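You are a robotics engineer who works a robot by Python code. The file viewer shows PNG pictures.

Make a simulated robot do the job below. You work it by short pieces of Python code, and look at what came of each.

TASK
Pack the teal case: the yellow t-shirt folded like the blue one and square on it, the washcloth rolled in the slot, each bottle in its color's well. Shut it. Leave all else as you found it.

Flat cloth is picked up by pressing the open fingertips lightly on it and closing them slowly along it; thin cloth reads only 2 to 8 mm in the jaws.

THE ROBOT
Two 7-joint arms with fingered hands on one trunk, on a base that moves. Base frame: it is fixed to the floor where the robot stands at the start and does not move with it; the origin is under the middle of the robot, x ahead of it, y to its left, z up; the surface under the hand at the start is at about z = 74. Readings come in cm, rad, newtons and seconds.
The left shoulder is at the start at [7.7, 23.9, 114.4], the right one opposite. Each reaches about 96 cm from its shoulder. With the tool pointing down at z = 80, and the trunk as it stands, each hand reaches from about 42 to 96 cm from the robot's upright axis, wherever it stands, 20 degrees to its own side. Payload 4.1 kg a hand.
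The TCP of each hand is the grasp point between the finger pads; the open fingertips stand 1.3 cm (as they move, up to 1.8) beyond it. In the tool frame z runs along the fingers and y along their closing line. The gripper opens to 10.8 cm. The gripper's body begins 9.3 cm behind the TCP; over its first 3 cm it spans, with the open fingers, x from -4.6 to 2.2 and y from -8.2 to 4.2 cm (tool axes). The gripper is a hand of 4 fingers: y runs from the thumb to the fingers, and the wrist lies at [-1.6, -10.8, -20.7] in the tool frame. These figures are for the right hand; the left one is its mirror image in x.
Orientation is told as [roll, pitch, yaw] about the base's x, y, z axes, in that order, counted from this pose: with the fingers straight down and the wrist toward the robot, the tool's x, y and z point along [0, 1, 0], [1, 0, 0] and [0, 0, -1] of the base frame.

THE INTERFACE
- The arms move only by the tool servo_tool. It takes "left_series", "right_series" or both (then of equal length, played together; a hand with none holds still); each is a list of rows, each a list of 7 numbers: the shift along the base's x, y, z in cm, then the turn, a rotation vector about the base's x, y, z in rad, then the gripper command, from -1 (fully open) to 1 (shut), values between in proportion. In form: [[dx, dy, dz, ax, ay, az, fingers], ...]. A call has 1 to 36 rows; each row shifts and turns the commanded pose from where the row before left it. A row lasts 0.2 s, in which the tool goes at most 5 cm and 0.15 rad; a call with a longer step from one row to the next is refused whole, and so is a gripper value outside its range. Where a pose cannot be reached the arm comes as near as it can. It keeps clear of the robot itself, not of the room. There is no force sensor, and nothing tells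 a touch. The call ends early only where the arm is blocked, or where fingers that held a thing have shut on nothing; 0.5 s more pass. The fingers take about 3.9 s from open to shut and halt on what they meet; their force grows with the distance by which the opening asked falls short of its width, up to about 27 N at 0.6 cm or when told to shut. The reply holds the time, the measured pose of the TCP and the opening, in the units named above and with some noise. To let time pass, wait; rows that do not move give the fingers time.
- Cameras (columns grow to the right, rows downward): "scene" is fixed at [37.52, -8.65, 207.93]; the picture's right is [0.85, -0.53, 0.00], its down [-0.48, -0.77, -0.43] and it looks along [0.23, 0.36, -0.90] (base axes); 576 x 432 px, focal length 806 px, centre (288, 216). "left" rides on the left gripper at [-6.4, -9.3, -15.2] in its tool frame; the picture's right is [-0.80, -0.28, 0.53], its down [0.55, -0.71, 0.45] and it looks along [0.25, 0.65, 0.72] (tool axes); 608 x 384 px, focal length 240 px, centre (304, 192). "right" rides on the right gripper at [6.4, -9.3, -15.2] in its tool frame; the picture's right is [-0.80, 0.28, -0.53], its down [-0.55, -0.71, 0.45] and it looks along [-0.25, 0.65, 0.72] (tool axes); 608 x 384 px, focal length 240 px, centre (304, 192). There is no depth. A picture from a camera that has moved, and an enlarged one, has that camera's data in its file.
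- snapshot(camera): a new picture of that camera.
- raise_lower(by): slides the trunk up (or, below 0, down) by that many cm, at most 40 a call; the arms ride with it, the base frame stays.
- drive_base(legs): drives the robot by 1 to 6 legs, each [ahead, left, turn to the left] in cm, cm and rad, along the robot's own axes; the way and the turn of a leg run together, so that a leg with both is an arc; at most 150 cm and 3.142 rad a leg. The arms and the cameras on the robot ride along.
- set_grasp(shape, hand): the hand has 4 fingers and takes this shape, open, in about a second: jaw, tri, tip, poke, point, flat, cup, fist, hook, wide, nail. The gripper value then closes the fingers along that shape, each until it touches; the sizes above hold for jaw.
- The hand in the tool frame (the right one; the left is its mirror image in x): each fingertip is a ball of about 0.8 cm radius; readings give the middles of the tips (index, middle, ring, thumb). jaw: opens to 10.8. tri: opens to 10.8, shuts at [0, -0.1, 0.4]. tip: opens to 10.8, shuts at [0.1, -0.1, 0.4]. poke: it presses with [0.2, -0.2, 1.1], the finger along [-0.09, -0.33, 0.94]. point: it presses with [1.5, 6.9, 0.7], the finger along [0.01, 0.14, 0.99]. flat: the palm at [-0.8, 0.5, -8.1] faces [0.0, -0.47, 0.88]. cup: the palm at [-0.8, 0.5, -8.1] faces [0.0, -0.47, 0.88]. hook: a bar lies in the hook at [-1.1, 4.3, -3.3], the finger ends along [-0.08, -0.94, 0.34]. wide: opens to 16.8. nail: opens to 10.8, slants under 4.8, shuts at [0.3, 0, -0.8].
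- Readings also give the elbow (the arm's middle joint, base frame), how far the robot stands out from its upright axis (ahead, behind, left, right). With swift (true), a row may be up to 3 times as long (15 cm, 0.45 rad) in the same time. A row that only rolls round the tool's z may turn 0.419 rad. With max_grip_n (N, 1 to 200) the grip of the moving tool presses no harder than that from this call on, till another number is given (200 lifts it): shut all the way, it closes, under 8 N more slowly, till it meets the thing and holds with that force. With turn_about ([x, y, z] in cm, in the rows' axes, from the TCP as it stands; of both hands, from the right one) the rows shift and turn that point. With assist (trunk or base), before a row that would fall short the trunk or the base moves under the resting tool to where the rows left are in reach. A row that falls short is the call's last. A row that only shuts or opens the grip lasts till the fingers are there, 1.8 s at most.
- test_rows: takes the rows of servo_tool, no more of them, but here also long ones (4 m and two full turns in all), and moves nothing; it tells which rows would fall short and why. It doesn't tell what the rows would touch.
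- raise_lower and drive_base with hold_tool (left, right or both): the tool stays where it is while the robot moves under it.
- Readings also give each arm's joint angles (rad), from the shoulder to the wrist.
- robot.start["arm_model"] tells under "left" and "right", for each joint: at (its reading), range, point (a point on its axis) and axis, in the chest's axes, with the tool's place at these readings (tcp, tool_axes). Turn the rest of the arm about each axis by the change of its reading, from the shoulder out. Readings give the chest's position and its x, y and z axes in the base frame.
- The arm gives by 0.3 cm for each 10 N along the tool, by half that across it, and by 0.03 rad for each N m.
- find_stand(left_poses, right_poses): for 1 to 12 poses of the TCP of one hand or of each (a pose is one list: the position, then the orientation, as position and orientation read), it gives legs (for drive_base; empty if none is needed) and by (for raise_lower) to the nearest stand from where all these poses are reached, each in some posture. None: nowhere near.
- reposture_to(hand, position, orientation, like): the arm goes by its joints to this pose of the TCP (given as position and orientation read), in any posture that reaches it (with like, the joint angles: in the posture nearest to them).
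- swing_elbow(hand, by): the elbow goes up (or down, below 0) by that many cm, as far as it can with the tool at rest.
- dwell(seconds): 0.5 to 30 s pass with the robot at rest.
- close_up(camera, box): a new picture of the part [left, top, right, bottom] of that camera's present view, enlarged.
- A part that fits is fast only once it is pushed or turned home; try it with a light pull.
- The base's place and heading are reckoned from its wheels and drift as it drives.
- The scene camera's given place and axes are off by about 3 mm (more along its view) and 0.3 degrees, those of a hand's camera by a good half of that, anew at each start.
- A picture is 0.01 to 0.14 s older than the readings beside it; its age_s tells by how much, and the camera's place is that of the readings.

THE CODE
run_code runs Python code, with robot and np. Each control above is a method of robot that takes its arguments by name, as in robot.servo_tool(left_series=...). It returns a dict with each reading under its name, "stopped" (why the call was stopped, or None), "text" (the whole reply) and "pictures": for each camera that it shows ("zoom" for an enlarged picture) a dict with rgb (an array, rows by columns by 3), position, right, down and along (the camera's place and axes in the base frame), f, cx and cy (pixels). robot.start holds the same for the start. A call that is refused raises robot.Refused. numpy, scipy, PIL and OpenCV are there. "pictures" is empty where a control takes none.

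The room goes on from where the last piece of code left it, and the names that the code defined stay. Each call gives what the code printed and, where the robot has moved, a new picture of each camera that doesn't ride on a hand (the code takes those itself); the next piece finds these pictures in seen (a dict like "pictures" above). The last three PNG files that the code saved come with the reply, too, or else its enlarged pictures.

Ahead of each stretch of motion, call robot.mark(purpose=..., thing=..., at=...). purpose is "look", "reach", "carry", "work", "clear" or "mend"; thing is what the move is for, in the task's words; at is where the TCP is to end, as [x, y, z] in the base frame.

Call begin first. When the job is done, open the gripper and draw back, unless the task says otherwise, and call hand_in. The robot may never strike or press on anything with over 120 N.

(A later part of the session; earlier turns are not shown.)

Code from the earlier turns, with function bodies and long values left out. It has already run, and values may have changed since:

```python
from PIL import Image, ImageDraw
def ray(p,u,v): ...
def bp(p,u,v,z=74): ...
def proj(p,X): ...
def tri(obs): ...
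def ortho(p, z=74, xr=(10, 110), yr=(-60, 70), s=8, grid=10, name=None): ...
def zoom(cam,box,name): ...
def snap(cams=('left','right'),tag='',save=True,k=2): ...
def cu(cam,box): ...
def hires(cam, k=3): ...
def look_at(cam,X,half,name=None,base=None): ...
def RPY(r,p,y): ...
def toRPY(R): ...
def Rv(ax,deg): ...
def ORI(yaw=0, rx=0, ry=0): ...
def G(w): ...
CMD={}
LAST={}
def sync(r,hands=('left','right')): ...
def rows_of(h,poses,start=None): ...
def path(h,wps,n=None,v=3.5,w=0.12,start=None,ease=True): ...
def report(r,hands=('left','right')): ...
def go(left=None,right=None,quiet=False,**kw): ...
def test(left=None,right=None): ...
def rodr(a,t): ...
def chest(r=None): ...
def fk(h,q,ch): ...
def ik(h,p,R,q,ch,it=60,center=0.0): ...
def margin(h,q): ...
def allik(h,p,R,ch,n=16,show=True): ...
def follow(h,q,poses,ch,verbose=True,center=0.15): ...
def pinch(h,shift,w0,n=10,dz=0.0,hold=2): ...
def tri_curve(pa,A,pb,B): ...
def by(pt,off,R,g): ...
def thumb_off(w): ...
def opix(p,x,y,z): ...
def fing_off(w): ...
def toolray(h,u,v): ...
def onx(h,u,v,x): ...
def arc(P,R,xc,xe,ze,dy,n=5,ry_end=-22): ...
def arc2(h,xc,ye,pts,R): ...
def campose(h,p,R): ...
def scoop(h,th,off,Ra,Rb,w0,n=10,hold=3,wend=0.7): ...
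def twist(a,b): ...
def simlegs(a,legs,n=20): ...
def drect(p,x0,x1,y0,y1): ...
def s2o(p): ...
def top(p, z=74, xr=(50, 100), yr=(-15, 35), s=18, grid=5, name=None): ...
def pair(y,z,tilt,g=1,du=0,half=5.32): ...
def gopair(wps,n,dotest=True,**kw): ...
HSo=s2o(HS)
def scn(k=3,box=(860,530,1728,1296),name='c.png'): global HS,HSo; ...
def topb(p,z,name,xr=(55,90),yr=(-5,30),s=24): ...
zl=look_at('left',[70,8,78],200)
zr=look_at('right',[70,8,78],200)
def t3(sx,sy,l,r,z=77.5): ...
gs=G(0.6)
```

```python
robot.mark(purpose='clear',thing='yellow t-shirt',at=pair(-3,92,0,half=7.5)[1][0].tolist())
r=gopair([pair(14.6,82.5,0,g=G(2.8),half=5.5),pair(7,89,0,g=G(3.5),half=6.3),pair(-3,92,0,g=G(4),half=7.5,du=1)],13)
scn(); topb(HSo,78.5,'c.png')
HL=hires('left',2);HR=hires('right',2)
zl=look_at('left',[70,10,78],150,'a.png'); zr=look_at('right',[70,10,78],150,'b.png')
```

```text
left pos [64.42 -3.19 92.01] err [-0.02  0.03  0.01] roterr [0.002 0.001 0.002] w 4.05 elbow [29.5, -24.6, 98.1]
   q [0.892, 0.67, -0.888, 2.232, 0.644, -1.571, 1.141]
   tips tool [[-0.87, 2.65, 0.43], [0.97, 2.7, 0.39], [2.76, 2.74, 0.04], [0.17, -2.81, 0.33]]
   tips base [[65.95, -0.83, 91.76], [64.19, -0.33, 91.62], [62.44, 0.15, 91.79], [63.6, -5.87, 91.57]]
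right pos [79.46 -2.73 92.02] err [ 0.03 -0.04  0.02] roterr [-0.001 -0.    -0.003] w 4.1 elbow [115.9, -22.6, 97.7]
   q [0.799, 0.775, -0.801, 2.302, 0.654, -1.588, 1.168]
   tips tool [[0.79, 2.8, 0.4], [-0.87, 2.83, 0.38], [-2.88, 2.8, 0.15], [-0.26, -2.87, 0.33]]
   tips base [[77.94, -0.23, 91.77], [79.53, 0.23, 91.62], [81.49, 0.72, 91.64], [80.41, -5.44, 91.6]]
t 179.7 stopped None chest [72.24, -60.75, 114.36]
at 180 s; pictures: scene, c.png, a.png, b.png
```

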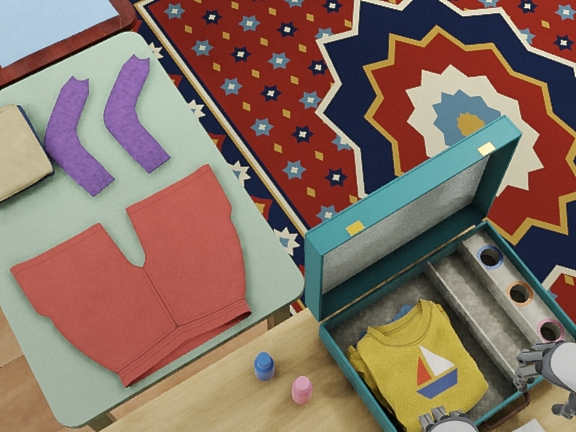

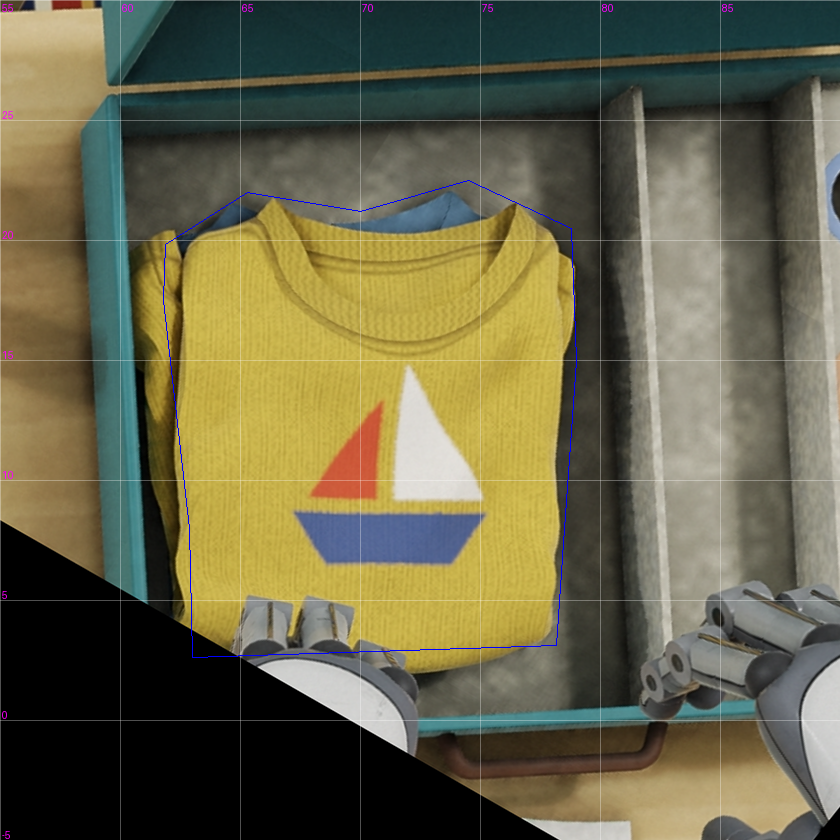

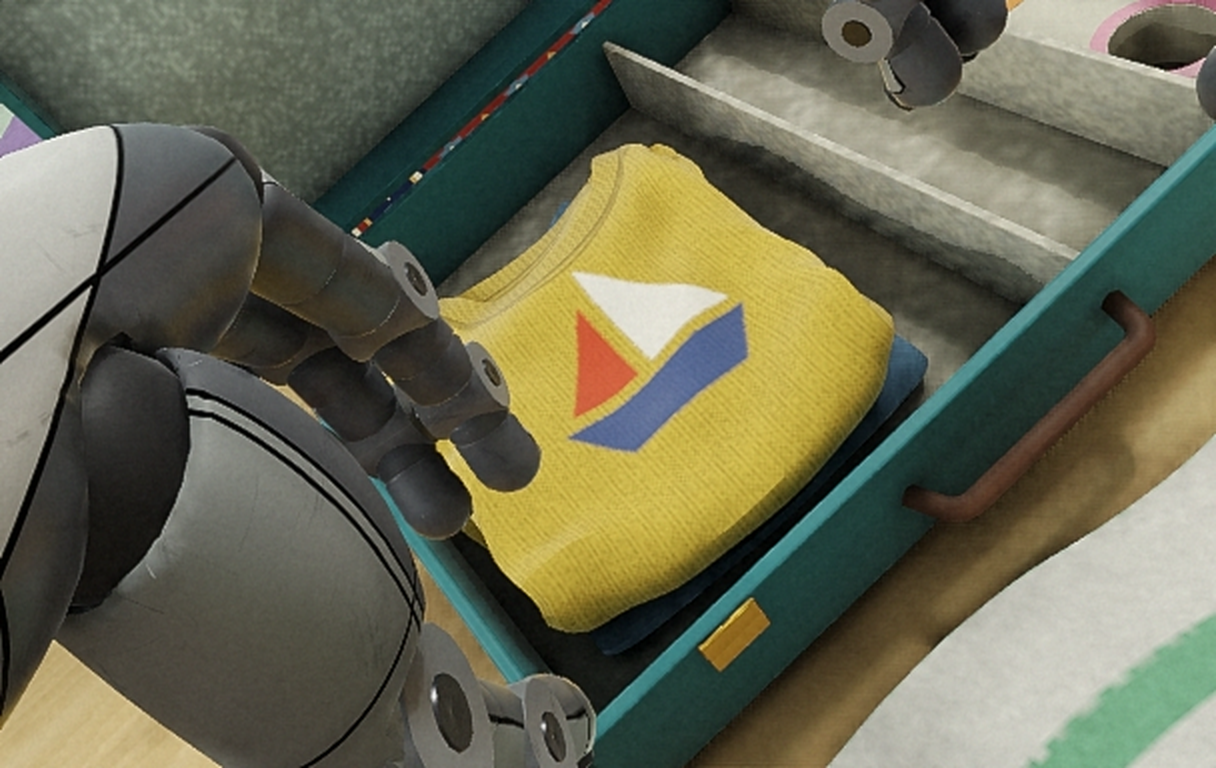

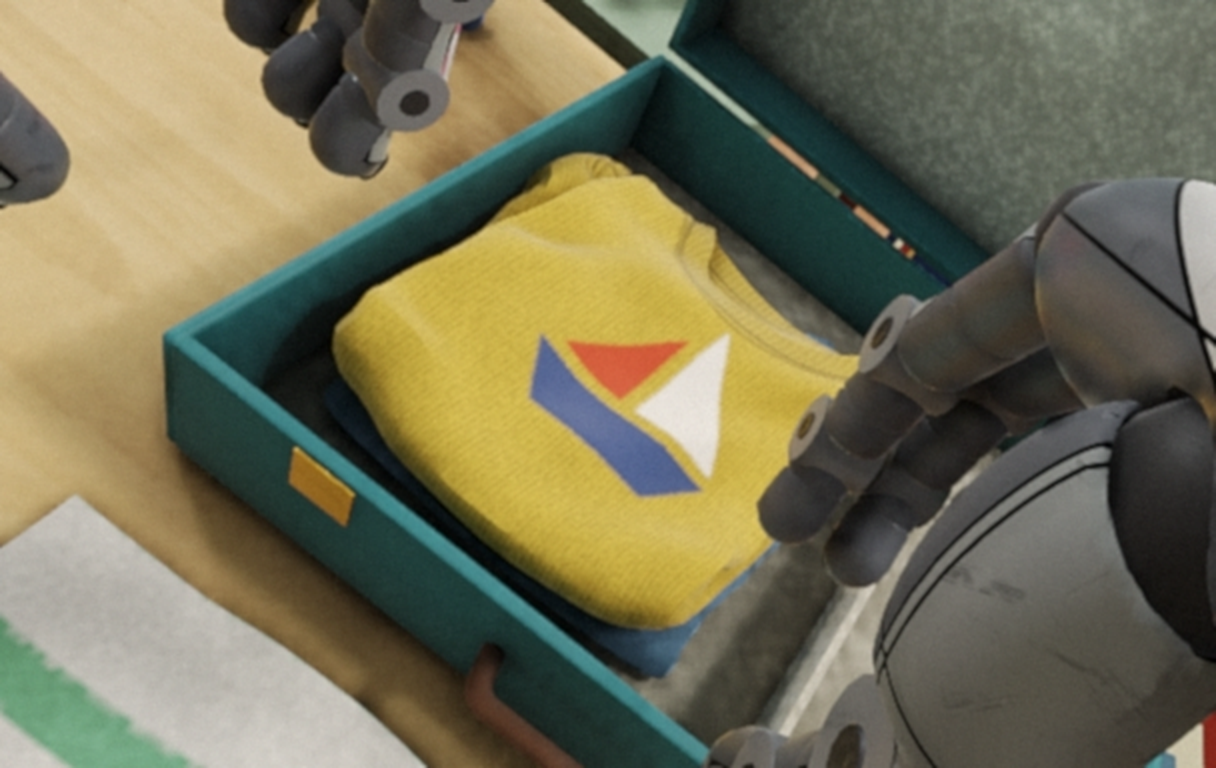

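```python
t3(None,None,(573,272),(728,334)); t3(None,None,(636,451),(531,397)); t3(None,None,(747,357),(638,494))
top(HL,z=74.4,xr=(45,100),yr=(-35,10),s=18,name='a.png')
top(HR,z=74.4,xr=(45,100),yr=(-35,10),s=18,name='b.png')
top(HSo,z=78.1,xr=(75,100),yr=(-3,30),s=24,name='c.png')
```

```text
[71.9 13.8 80.5] 0.7
[68.9  6.  79.5] 1.0
[73.9  5.9 79.6] 1.0
at 180 s; pictures: a.png, b.png, c.png
```

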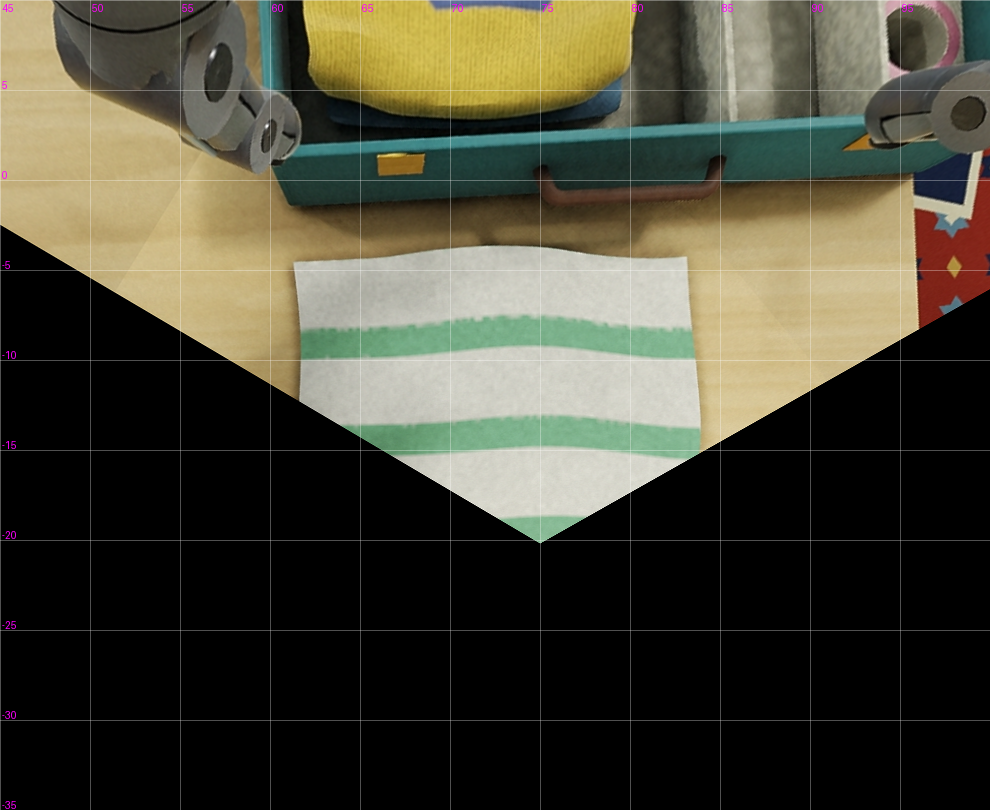

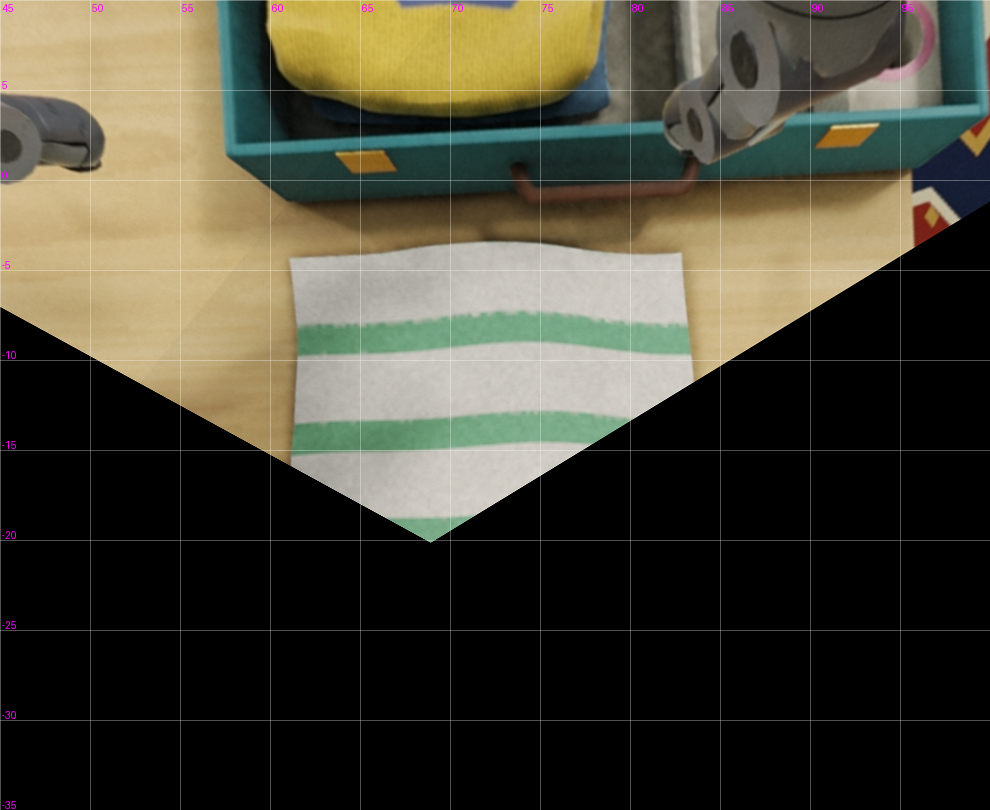

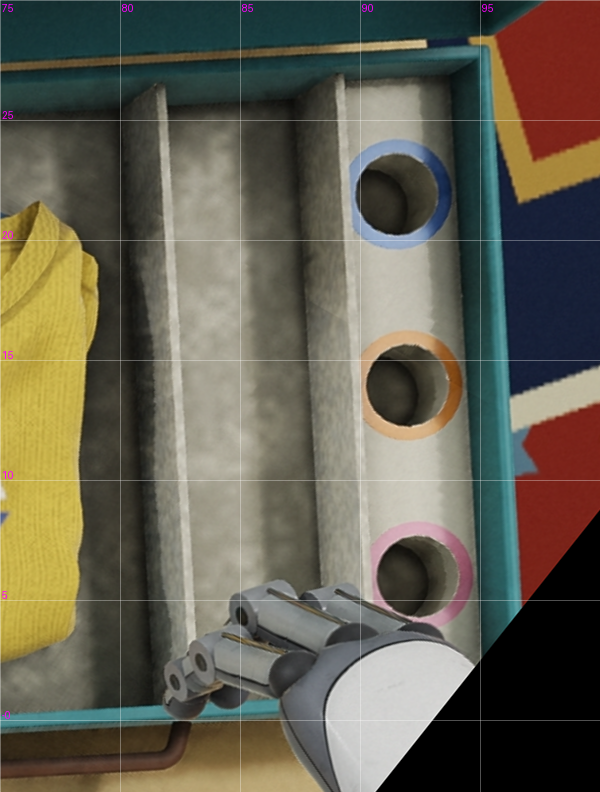

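```python
def wpair(y,z,tilt,g,cx=72.3,half=6.4,yw=5,rl=7,rot=1.0,off=None):
    # tilt>0: fingers point away from the robot (wrist low); tilt<0: wrist forward
    Z=Rv('z',90+rot); u=Rv('z',rot)@np.array([1.,0,0]); out=[]
    for s in (-1,1):
        R=Rv(u,tilt)@Z@ORI(s*yw,s*rl)
        p=np.array([cx,y,z])+s*half*u
        if off is not None: p=p-R@np.array(off)
        out.append((p,R,g))
    return out
def tpair(wps):
    t=robot.test_rows(left_series=rows_of('left',[w[0] for w in wps]),right_series=rows_of('right',[w[1] for w in wps])); print(t['text'].split('left fingertips')[0])
tpair([wpair(-7,80,20,0),wpair(-7,76.3,20,0),wpair(-10,75.5,0,0),wpair(-10,97,0,1),wpair(-18,90,0,1),wpair(-26,80,-10,1),wpair(-25,78,-50,1),wpair(-23,78,0,1),wpair(-25,77,10,1)])
```

```text
left hand would fall short: row 5, 6, 7, 8, 9 (row 5: joint 3, 4 at its end (1 is at the shoulder); short by 4.8 cm and 0.0 rad; another posture of the arm reaches the last pose; with assist the robot looks for a place from which the rows are in reach)
right hand would fall short: row 5, 6, 7, 8, 9 (row 5: joint 3, 4 at its end (1 is at the shoulder); short by 10.0 cm and 0.0 rad; another posture of the arm reaches the last pose; with assist the robot looks for a place from which the rows are in reach)
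at 180 s; pictures: scene
```

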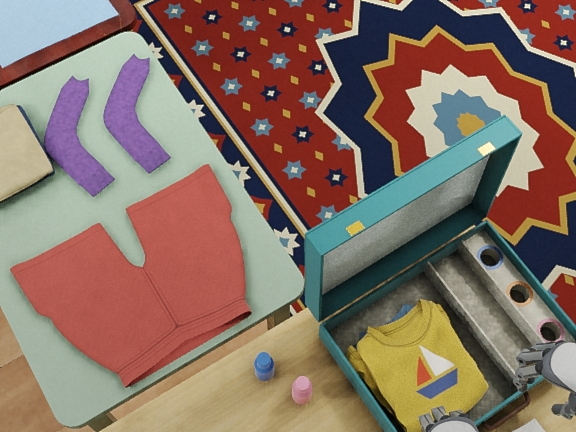

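```python
P=snap(['scene','left','right'])
print(type(P))
```

```text
<class 'dict'>
at 180 s; pictures: scene.png, left.png, right.png
```

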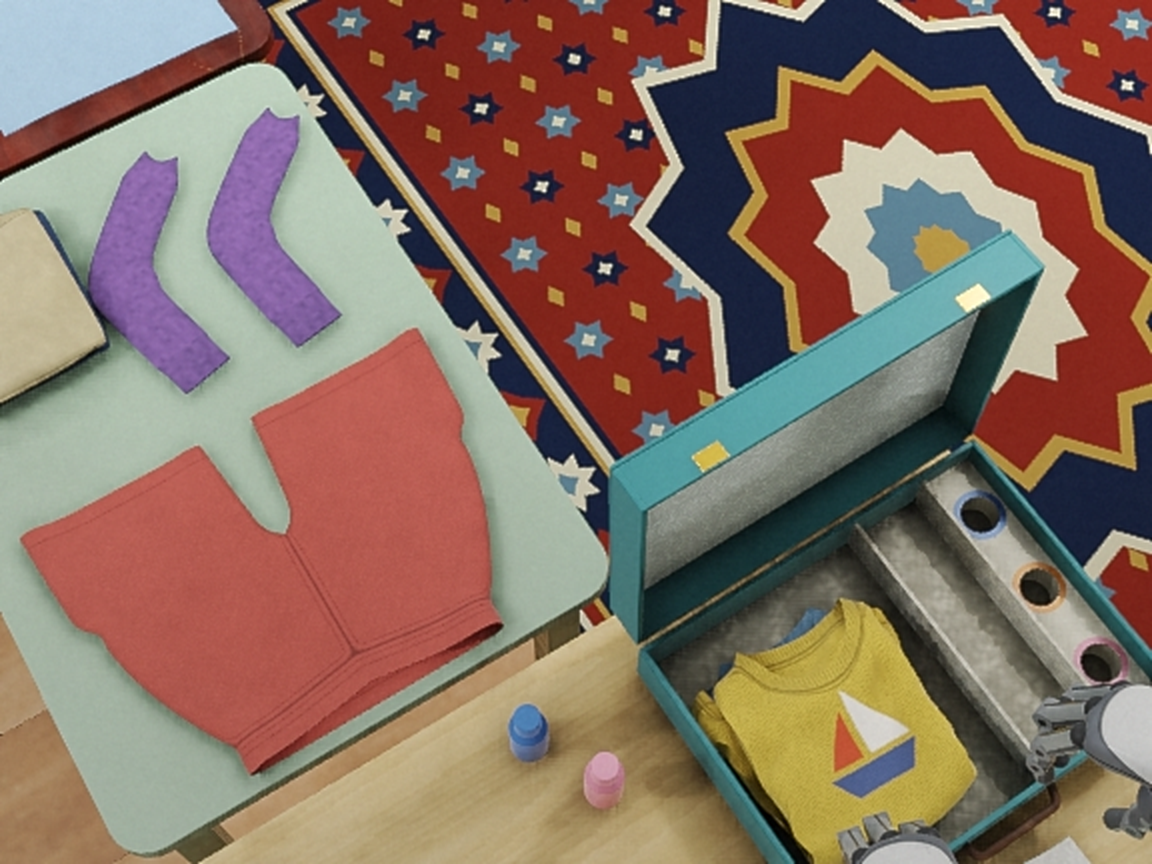

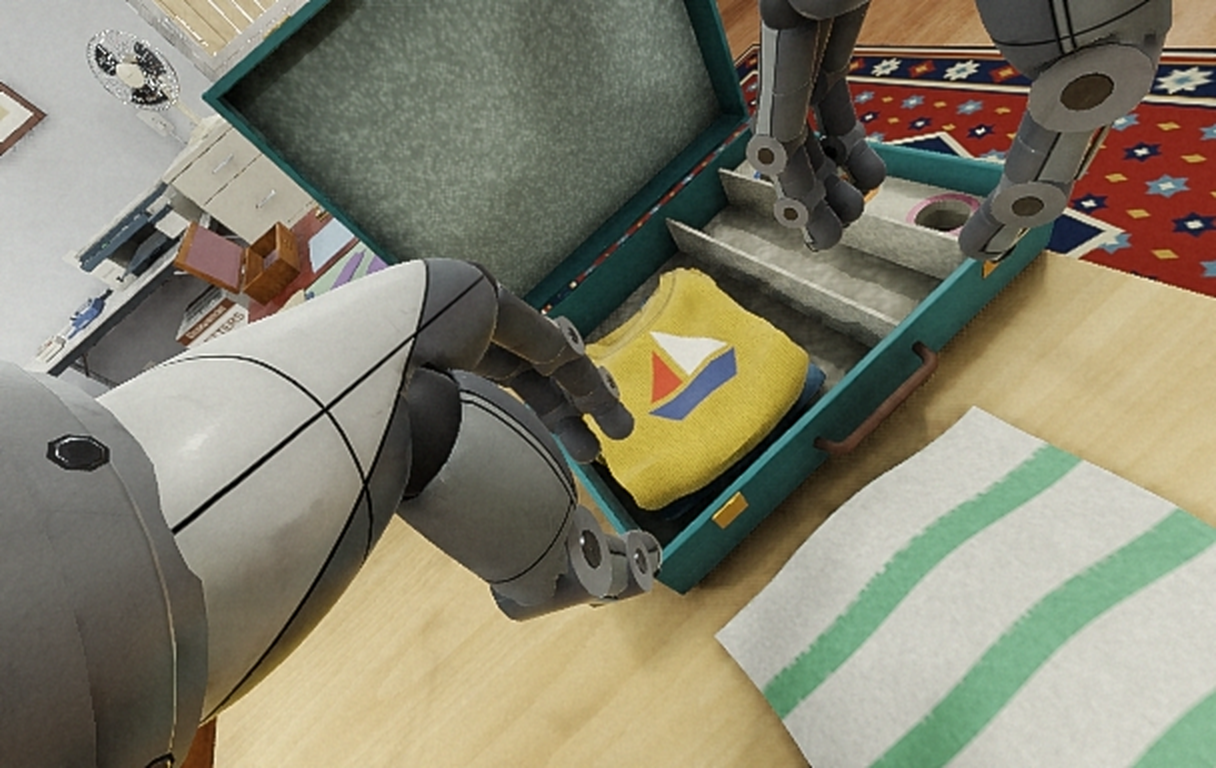

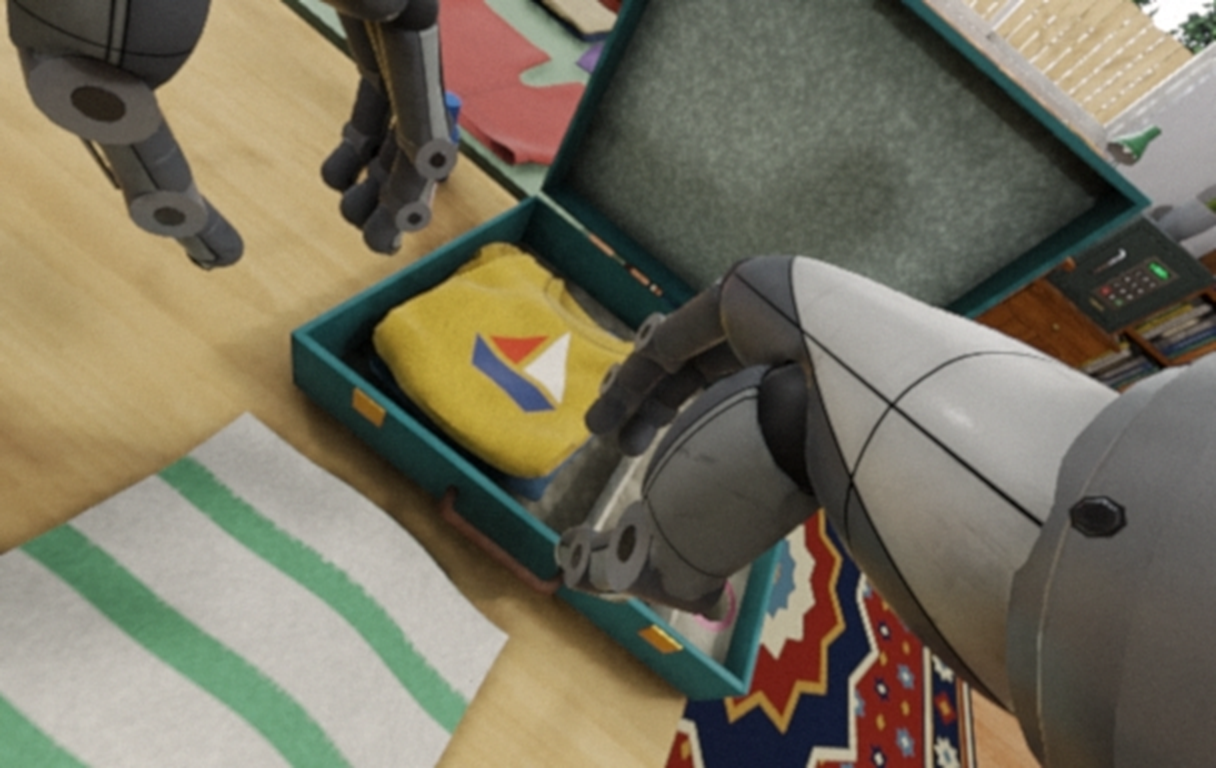

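```python
r=LAST['r']
r=LAST['r']; ch0=chest(r)
def seqfor(h,wps,step=4):
    i=0 if h=='left' else 1
    return path(h,[w[i] for w in wps],n=len(wps)*step)
key=[wpair(-23,75.3,0,0),wpair(-29,91,0,0),wpair(-12,77.5,0,0),wpair(-15,76.5,45,0),wpair(-13,77,-42,0),wpair(-19,76.5,45,0),wpair(-17,77,-42,0),wpair(-22,76.5,45,0)]
for by_ in (-74,-78,-82):
  for dz in (-5,0,8,16):
    ch=(np.array([72.3,by_,114.4+dz]),Rv('z',91))
    s=''
    for i,h in enumerate(('left','right')):
        q=r[h+'_joint angles']; res=[]
        prev=key[0][i]
        q=follow(h,q,[prev]*3,ch,False)[-1][0]
        for k in key:
            ps=path(h,[k[i]],n=5,start=prev); o=follow(h,q,ps,ch,False); q=o[-1][0]; prev=k[i]
            res.append('%.2f%s'%(margin(h,q).min(),'!' if max(a[1] for a in o)>0.3 or max(a[2] for a in o)>0.03 else ' ')+'j%d'%(margin(h,q).argmin()+1))
        s+=' | '+' '.join(res)
    print(by_,dz,s)
```

```text
-74 -5  | 0.21 j4 0.00!j4 0.49!j4 0.57 j4 0.57 j6 0.48 j4 0.59 j6 0.43 j4 | 0.20 j4 0.00!j4 0.47!j4 0.55 j4 0.58 j6 0.46 j4 0.60 j6 0.41 j4
-74 0  | 0.32 j4 0.00!j4 0.57 j4 0.71 j4 0.57 j6 0.62 j4 0.59 j6 0.57 j4 | 0.30 j4 0.00!j4 0.55 j4 0.69 j4 0.58 j6 0.60 j4 0.60 j6 0.55 j4
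-74 8  | 0.51 j4 0.04 j4 0.74 j4 0.81 j2 0.58 j6 0.88 j4 0.59 j6 0.82 j4 | 0.50 j4 0.02 j4 0.72 j4 0.83 j2 0.59 j6 0.86 j4 0.60 j6 0.80 j4
-74 16  | 0.74 j4 0.22 j4 0.78 j2 0.71 j2 0.66 j6 0.79 j2 0.64 j6 0.81 j2 | 0.72 j4 0.20 j4 0.82 j2 0.73 j2 0.66 j6 0.81 j2 0.65 j6 0.84 j2
-78 -5  | 0.32 j4 0.00 j4 0.62 j4 0.67 j4 0.57 j6 0.57 j4 0.60 j6 0.50 j4 | 0.30 j4 0.00!j4 0.60 j4 0.65 j4 0.57 j6 0.55 j4 0.60 j6 0.48 j4
-78 0  | 0.42 j4 0.00 j4 0.69 j4 0.81 j4 0.58 j6 0.70 j4 0.60 j6 0.64 j4 | 0.40 j4 0.00 j4 0.68 j4 0.79 j4 0.58 j6 0.69 j4 0.61 j6 0.62 j4
-78 8  | 0.61 j4 0.13 j4 0.86 j4 0.78 j2 0.61 j6 0.86 j2 0.61 j6 0.89 j2 | 0.59 j4 0.11 j4 0.84 j4 0.80 j2 0.61 j6 0.89 j2 0.62 j6 0.88 j4
-78 16  | 0.83 j2 0.30 j4 0.79 j2 0.70 j2 0.59 j2 0.75 j2 0.68 j6 0.78 j2 | 0.81 j4 0.28 j4 0.83 j2 0.72 j2 0.63 j2 0.78 j2 0.68 j6 0.81 j2
-82 -5  | 0.43 j4 0.08 j4 0.76 j4 0.77 j4 0.55 j6 0.66 j4 0.59 j6 0.59 j4 | 0.42 j4 0.07 j4 0.74 j4 0.75 j4 0.56 j6 0.64 j4 0.59 j6 0.57 j4
-82 0  | 0.53 j4 0.12 j4 0.84 j4 0.88 j2 0.58 j6 0.80 j4 0.60 j6 0.73 j4 | 0.51 j4 0.10 j4 0.81 j4 0.89 j4 0.58 j6 0.78 j4 0.60 j6 0.71 j4
-82 8  | 0.71 j4 0.23 j4 0.92 j2 0.74 j2 0.62 j2 0.82 j2 0.63 j6 0.86 j2 | 0.69 j4 0.21 j4 0.96 j2 0.76 j2 0.64 j6 0.84 j2 0.63 j6 0.89 j2
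-82 16  | 0.81 j2 0.39 j4 0.76 j2 0.68 j2 0.47!j4 0.76 j2 0.61 j2 0.76 j2 | 0.84 j2 0.37 j4 0.80 j2 0.71 j2 0.52!j4 0.78 j7 0.65 j2 0.78 j2
at 180 s; pictures: none, as the robot has not moved
```

```python
REF={c:hires(c,2) for c in ('left','right')}
robot.mark(purpose='reach',thing='washcloth',at=[66,-23.5,92])
r=robot.drive_base(legs=[[-20.5,0.8,0]]); LAST['r']=r; sync(r); report(r); print(r['robot x, y, heading'])
PL=hires('left',2); PR=hires('right',2)
Image.fromarray(PL['rgb']).save('l.png'); Image.fromarray(PR['rgb']).save('r.png')
a=top(PL,74.4,(52,98),(-34,4),s=16); b=top(PR,74.4,(52,98),(-34,4),s=16)
im=Image.new('RGB',(a.width*2,a.height)); im.paste(a,(0,0)); im.paste(b,(a.width,0)); im.save('t.png')
```

```text
left pos [ 64.97 -23.42  91.78] err [0. 0. 0.] roterr [0. 0. 0.] w 4.05 elbow [29.6, -45.4, 98.1]
   q [0.887, 0.681, -0.881, 2.248, 0.646, -1.571, 1.143]
   tips tool [[-0.87, 2.65, 0.43], [0.97, 2.7, 0.39], [2.76, 2.74, 0.04], [0.17, -2.81, 0.33]]
   tips base [[66.5, -21.06, 91.52], [64.74, -20.56, 91.38], [62.99, -20.08, 91.55], [64.15, -26.1, 91.35]]
right pos [ 80.01 -22.96  91.75] err [0. 0. 0.] roterr [0. 0. 0.] w 4.1 elbow [116.1, -42.8, 97.7]
   q [0.808, 0.768, -0.808, 2.311, 0.651, -1.606, 1.178]
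   tips tool [[0.79, 2.8, 0.4], [-0.87, 2.83, 0.38], [-2.88, 2.8, 0.15], [-0.26, -2.87, 0.33]]
   tips base [[78.48, -20.46, 91.49], [80.07, -20.0, 91.34], [82.03, -19.51, 91.36], [80.97, -25.67, 91.33]]
t 181.9 stopped None chest [73.29, -80.5, 114.28]
[73.41, -81.1, 1.629]
at 182 s; pictures: scene, l.png, r.png, t.png
```

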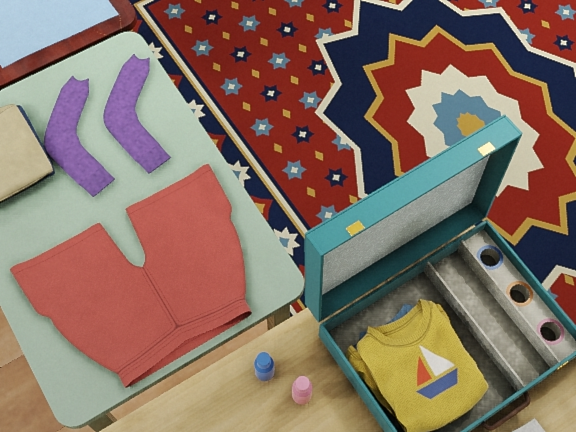

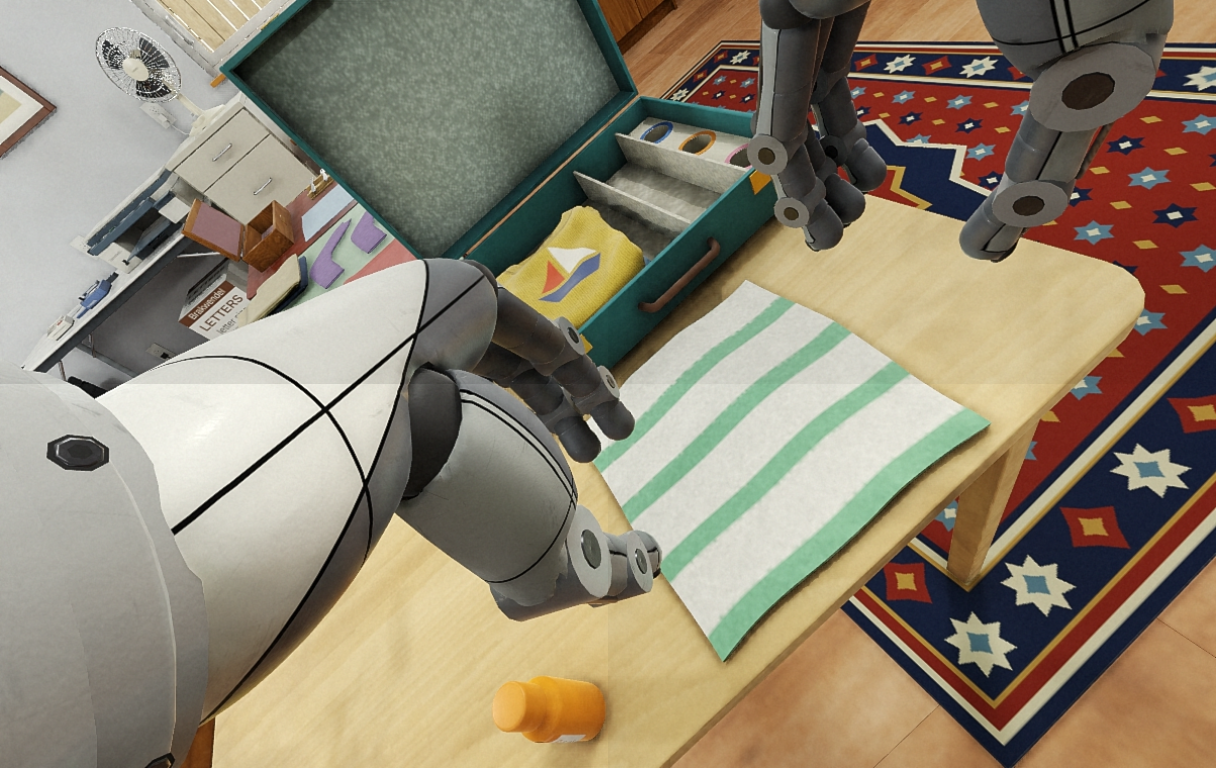

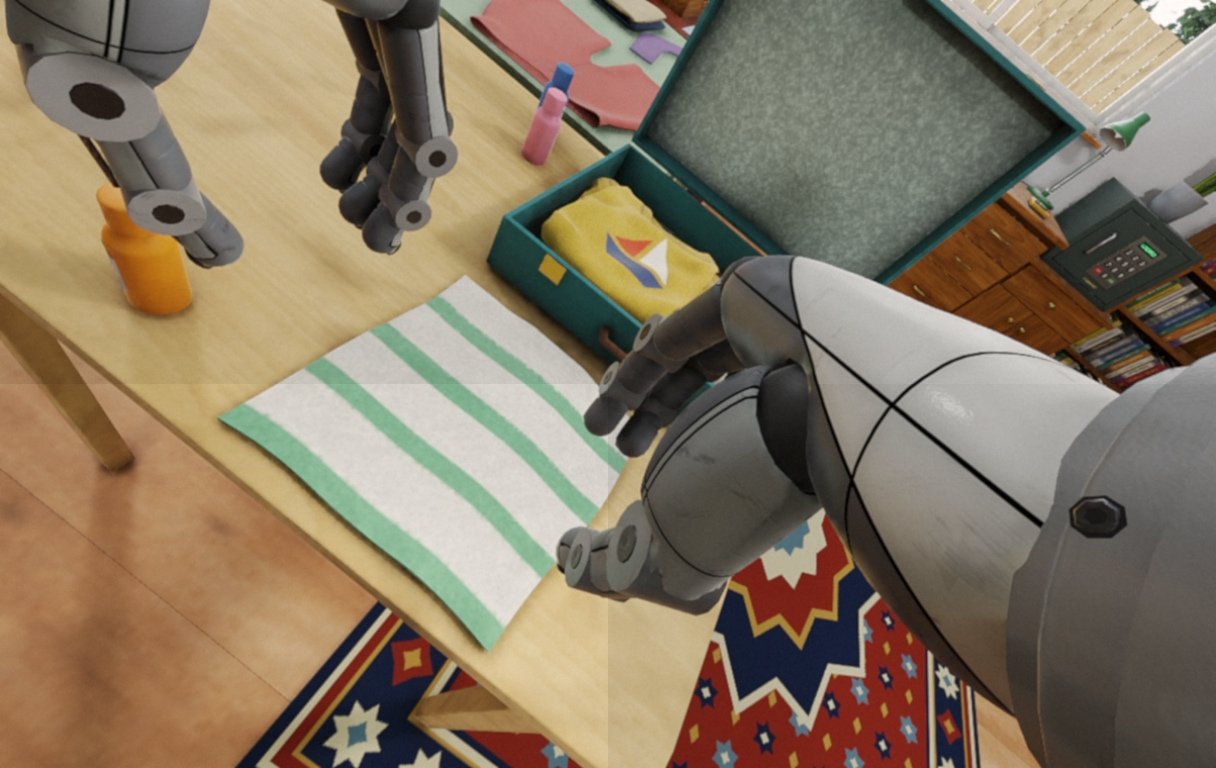

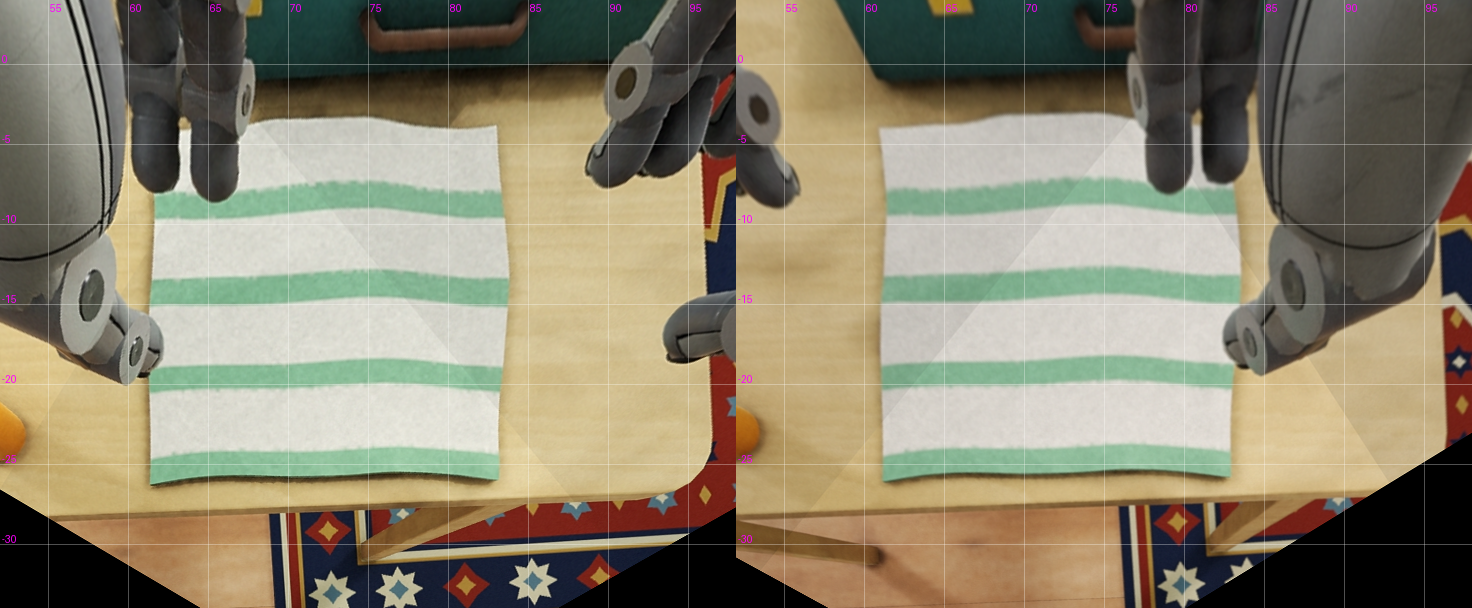

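```python
print(tri([(PL,724,661),(PR,219,417)])); print(tri([(PL,990,424),(PR,488,651)]))
for P in (PL,PR):
    a=top(P,74.5,(58,86),(-30,-21),s=40,grid=1)
    if P is PL: A=a
im=Image.new('RGB',(a.width,a.height*2)); im.paste(A,(0,0)); im.paste(a,(0,a.height)); im.save('t.png')
print('orange top',bp(PL,511,707,82.1),'bottom',bp(PL,580,709,74.3), bp(PR,160,293,74.3))
for s,h in zip(wpair(-22.3,75.4,0,G(4.2),cx=72.1,rot=1.6),('left','right')):
    p,R,g=s; m=-1 if h=='left' else 1
    T=np.array([[0.79*m,2.85,0.4],[-0.9*m,2.87,0.38],[-2.8*m,2.85,0.1],[-0.2*m,-2.9,0.33]])
    print(h,np.round(p+T@R.T,2).tolist())
```

```text
(array([ 61.58263648, -26.3334097 ,  75.14872103]), [array([-1.7, -2.1]), array([-2.2,  1.7])])
(array([ 82.7546013 , -26.05115922,  75.05241473]), [array([-1.6, -1.1]), array([-1.1,  1.6])])
orange top [ 51.88501071 -23.16659132  82.1       ] bottom [ 51.74498872 -22.92902472  74.3       ] [ 51.61744205 -22.91331398  74.3       ]
left [[66.7, -19.68, 75.13], [65.03, -19.56, 74.94], [63.11, -19.47, 74.99], [65.37, -25.36, 75.02]]
right [[77.34, -19.38, 75.13], [79.01, -19.17, 74.94], [80.92, -18.97, 74.99], [78.99, -24.98, 75.02]]
at 182 s; pictures: t.png
```

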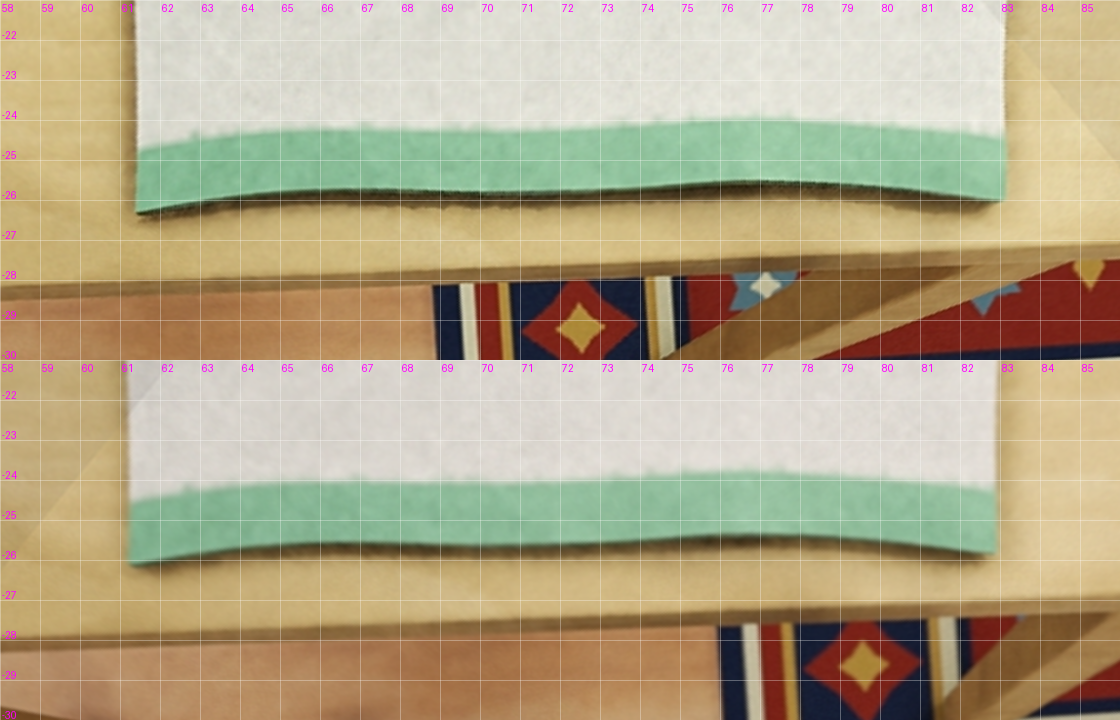

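```python
def wp(y,z,tilt,g,off=None,**k): return wpair(y,z,tilt,g,cx=72.1,rot=1.0,off=off,**k)
def two(name='b.png',k=2,box=None):
    global PL,PR
    PL=hires('left',k); PR=hires('right',k)
    Image.fromarray(PL['rgb']).save('l.png'); Image.fromarray(PR['rgb']).save('r.png')
robot.mark(purpose='reach',thing='washcloth',at=[65.7,-22.2,75.4])
r=gopair([wp(-22.2,78.5,0,G(4.1)),wp(-22.2,75.4,0,G(4.1))],9)
two()
```

```text
left pos [ 65.68 -22.4   75.62] err [-0.02 -0.09  0.22] roterr [-0.001 -0.002 -0.006] w 4.27 elbow [32.1, -50.6, 89.6]
   q [0.667, 0.564, -1.054, 1.991, 0.288, -1.374, 1.248]
   tips tool [[-0.88, 2.8, 0.45], [1.09, 2.8, 0.33], [2.83, 2.9, -0.03], [0.29, -2.86, 0.31]]
   tips base [[66.82, -19.67, 75.31], [64.85, -19.53, 75.19], [63.09, -19.29, 75.33], [65.22, -25.23, 75.25]]
right pos [ 78.51 -22.17  75.56] err [ 0.01 -0.08  0.16] roterr [-0.002  0.    -0.001] w 4.21 elbow [113.5, -48.0, 89.3]
   q [0.597, 0.63, -1.002, 2.051, 0.264, -1.403, 1.278]
   tips tool [[0.79, 2.8, 0.4], [-0.87, 2.83, 0.38], [-2.88, 2.8, 0.15], [-0.27, -2.9, 0.35]]
   tips base [[77.39, -19.47, 75.28], [79.03, -19.27, 75.1], [81.05, -19.09, 75.09], [79.03, -25.03, 75.15]]
t 184.1 stopped None chest [73.29, -80.65, 114.36]
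at 184 s; pictures: scene, l.png, r.png
```

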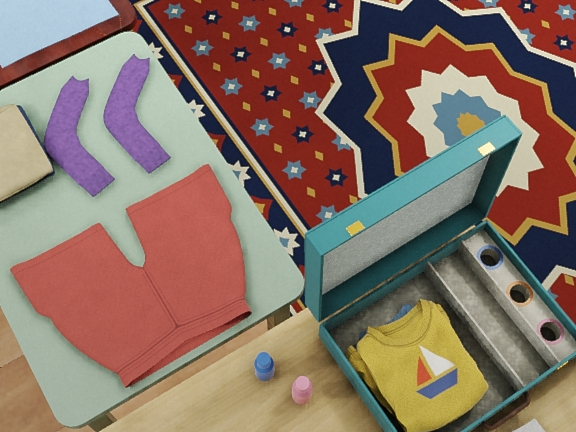

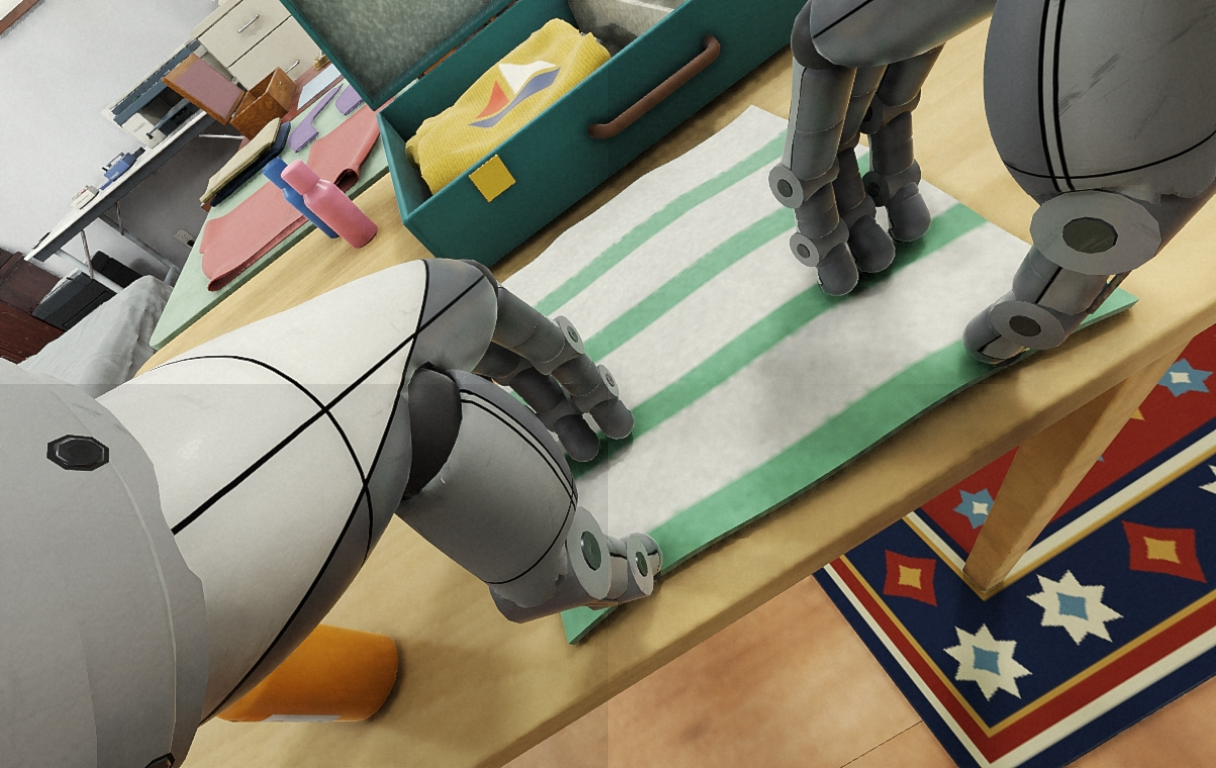

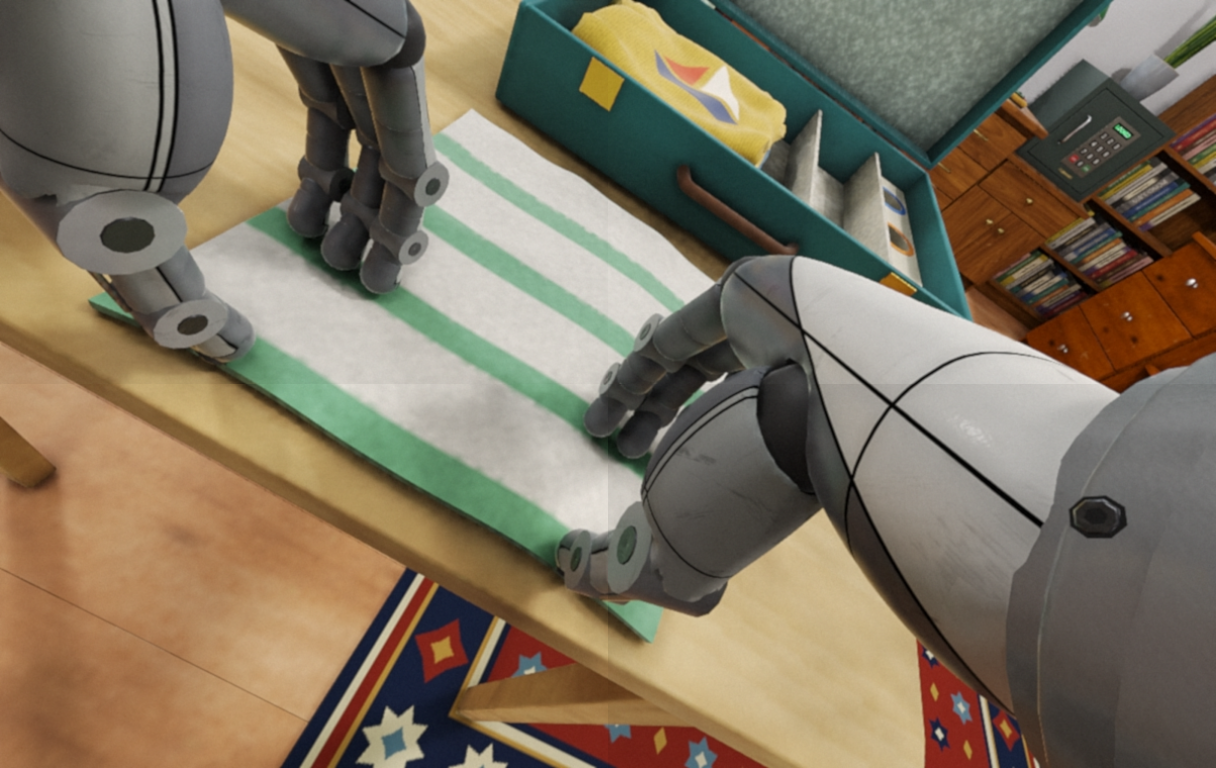

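```python
robot.mark(purpose='work',thing='washcloth',at=[65.7,-22.2,75.4])
r=go(pinch('left',[0,0,0],4.1,n=10,hold=2),pinch('right',[0,0,0],4.1,n=10,hold=2),max_grip_n=10)
two()
```

```text
left pos [ 65.77 -22.31  75.56] err [0.07 0.   0.16] roterr [-0.001 -0.002 -0.006] w 1.3 elbow [32.2, -50.5, 89.6]
   q [0.667, 0.562, -1.056, 1.99, 0.286, -1.372, 1.246]
   tips tool [[-0.75, 1.1, 0.32], [0.98, 1.27, 0.29], [2.77, 0.88, 0.02], [-0.12, -0.61, 0.04]]
   tips base [[66.63, -21.27, 75.35], [64.93, -20.97, 75.16], [63.1, -21.22, 75.21], [65.85, -22.93, 75.53]]
right pos [ 78.47 -22.13  75.55] err [-0.03 -0.04  0.15] roterr [-0.001  0.002  0.   ] w 1.21 elbow [113.4, -48.0, 89.3]
   q [0.597, 0.63, -1.002, 2.051, 0.262, -1.401, 1.278]
   tips tool [[0.8, 1.0, 0.34], [-0.99, 1.2, 0.35], [-2.69, 0.92, 0.11], [0.25, -0.7, 0.17]]
   tips base [[77.53, -21.22, 75.32], [79.28, -20.83, 75.09], [81.02, -20.93, 75.12], [78.28, -22.85, 75.41]]
t 187.2 stopped None chest [73.3, -80.61, 114.35]
at 187 s; pictures: scene, l.png, r.png
```

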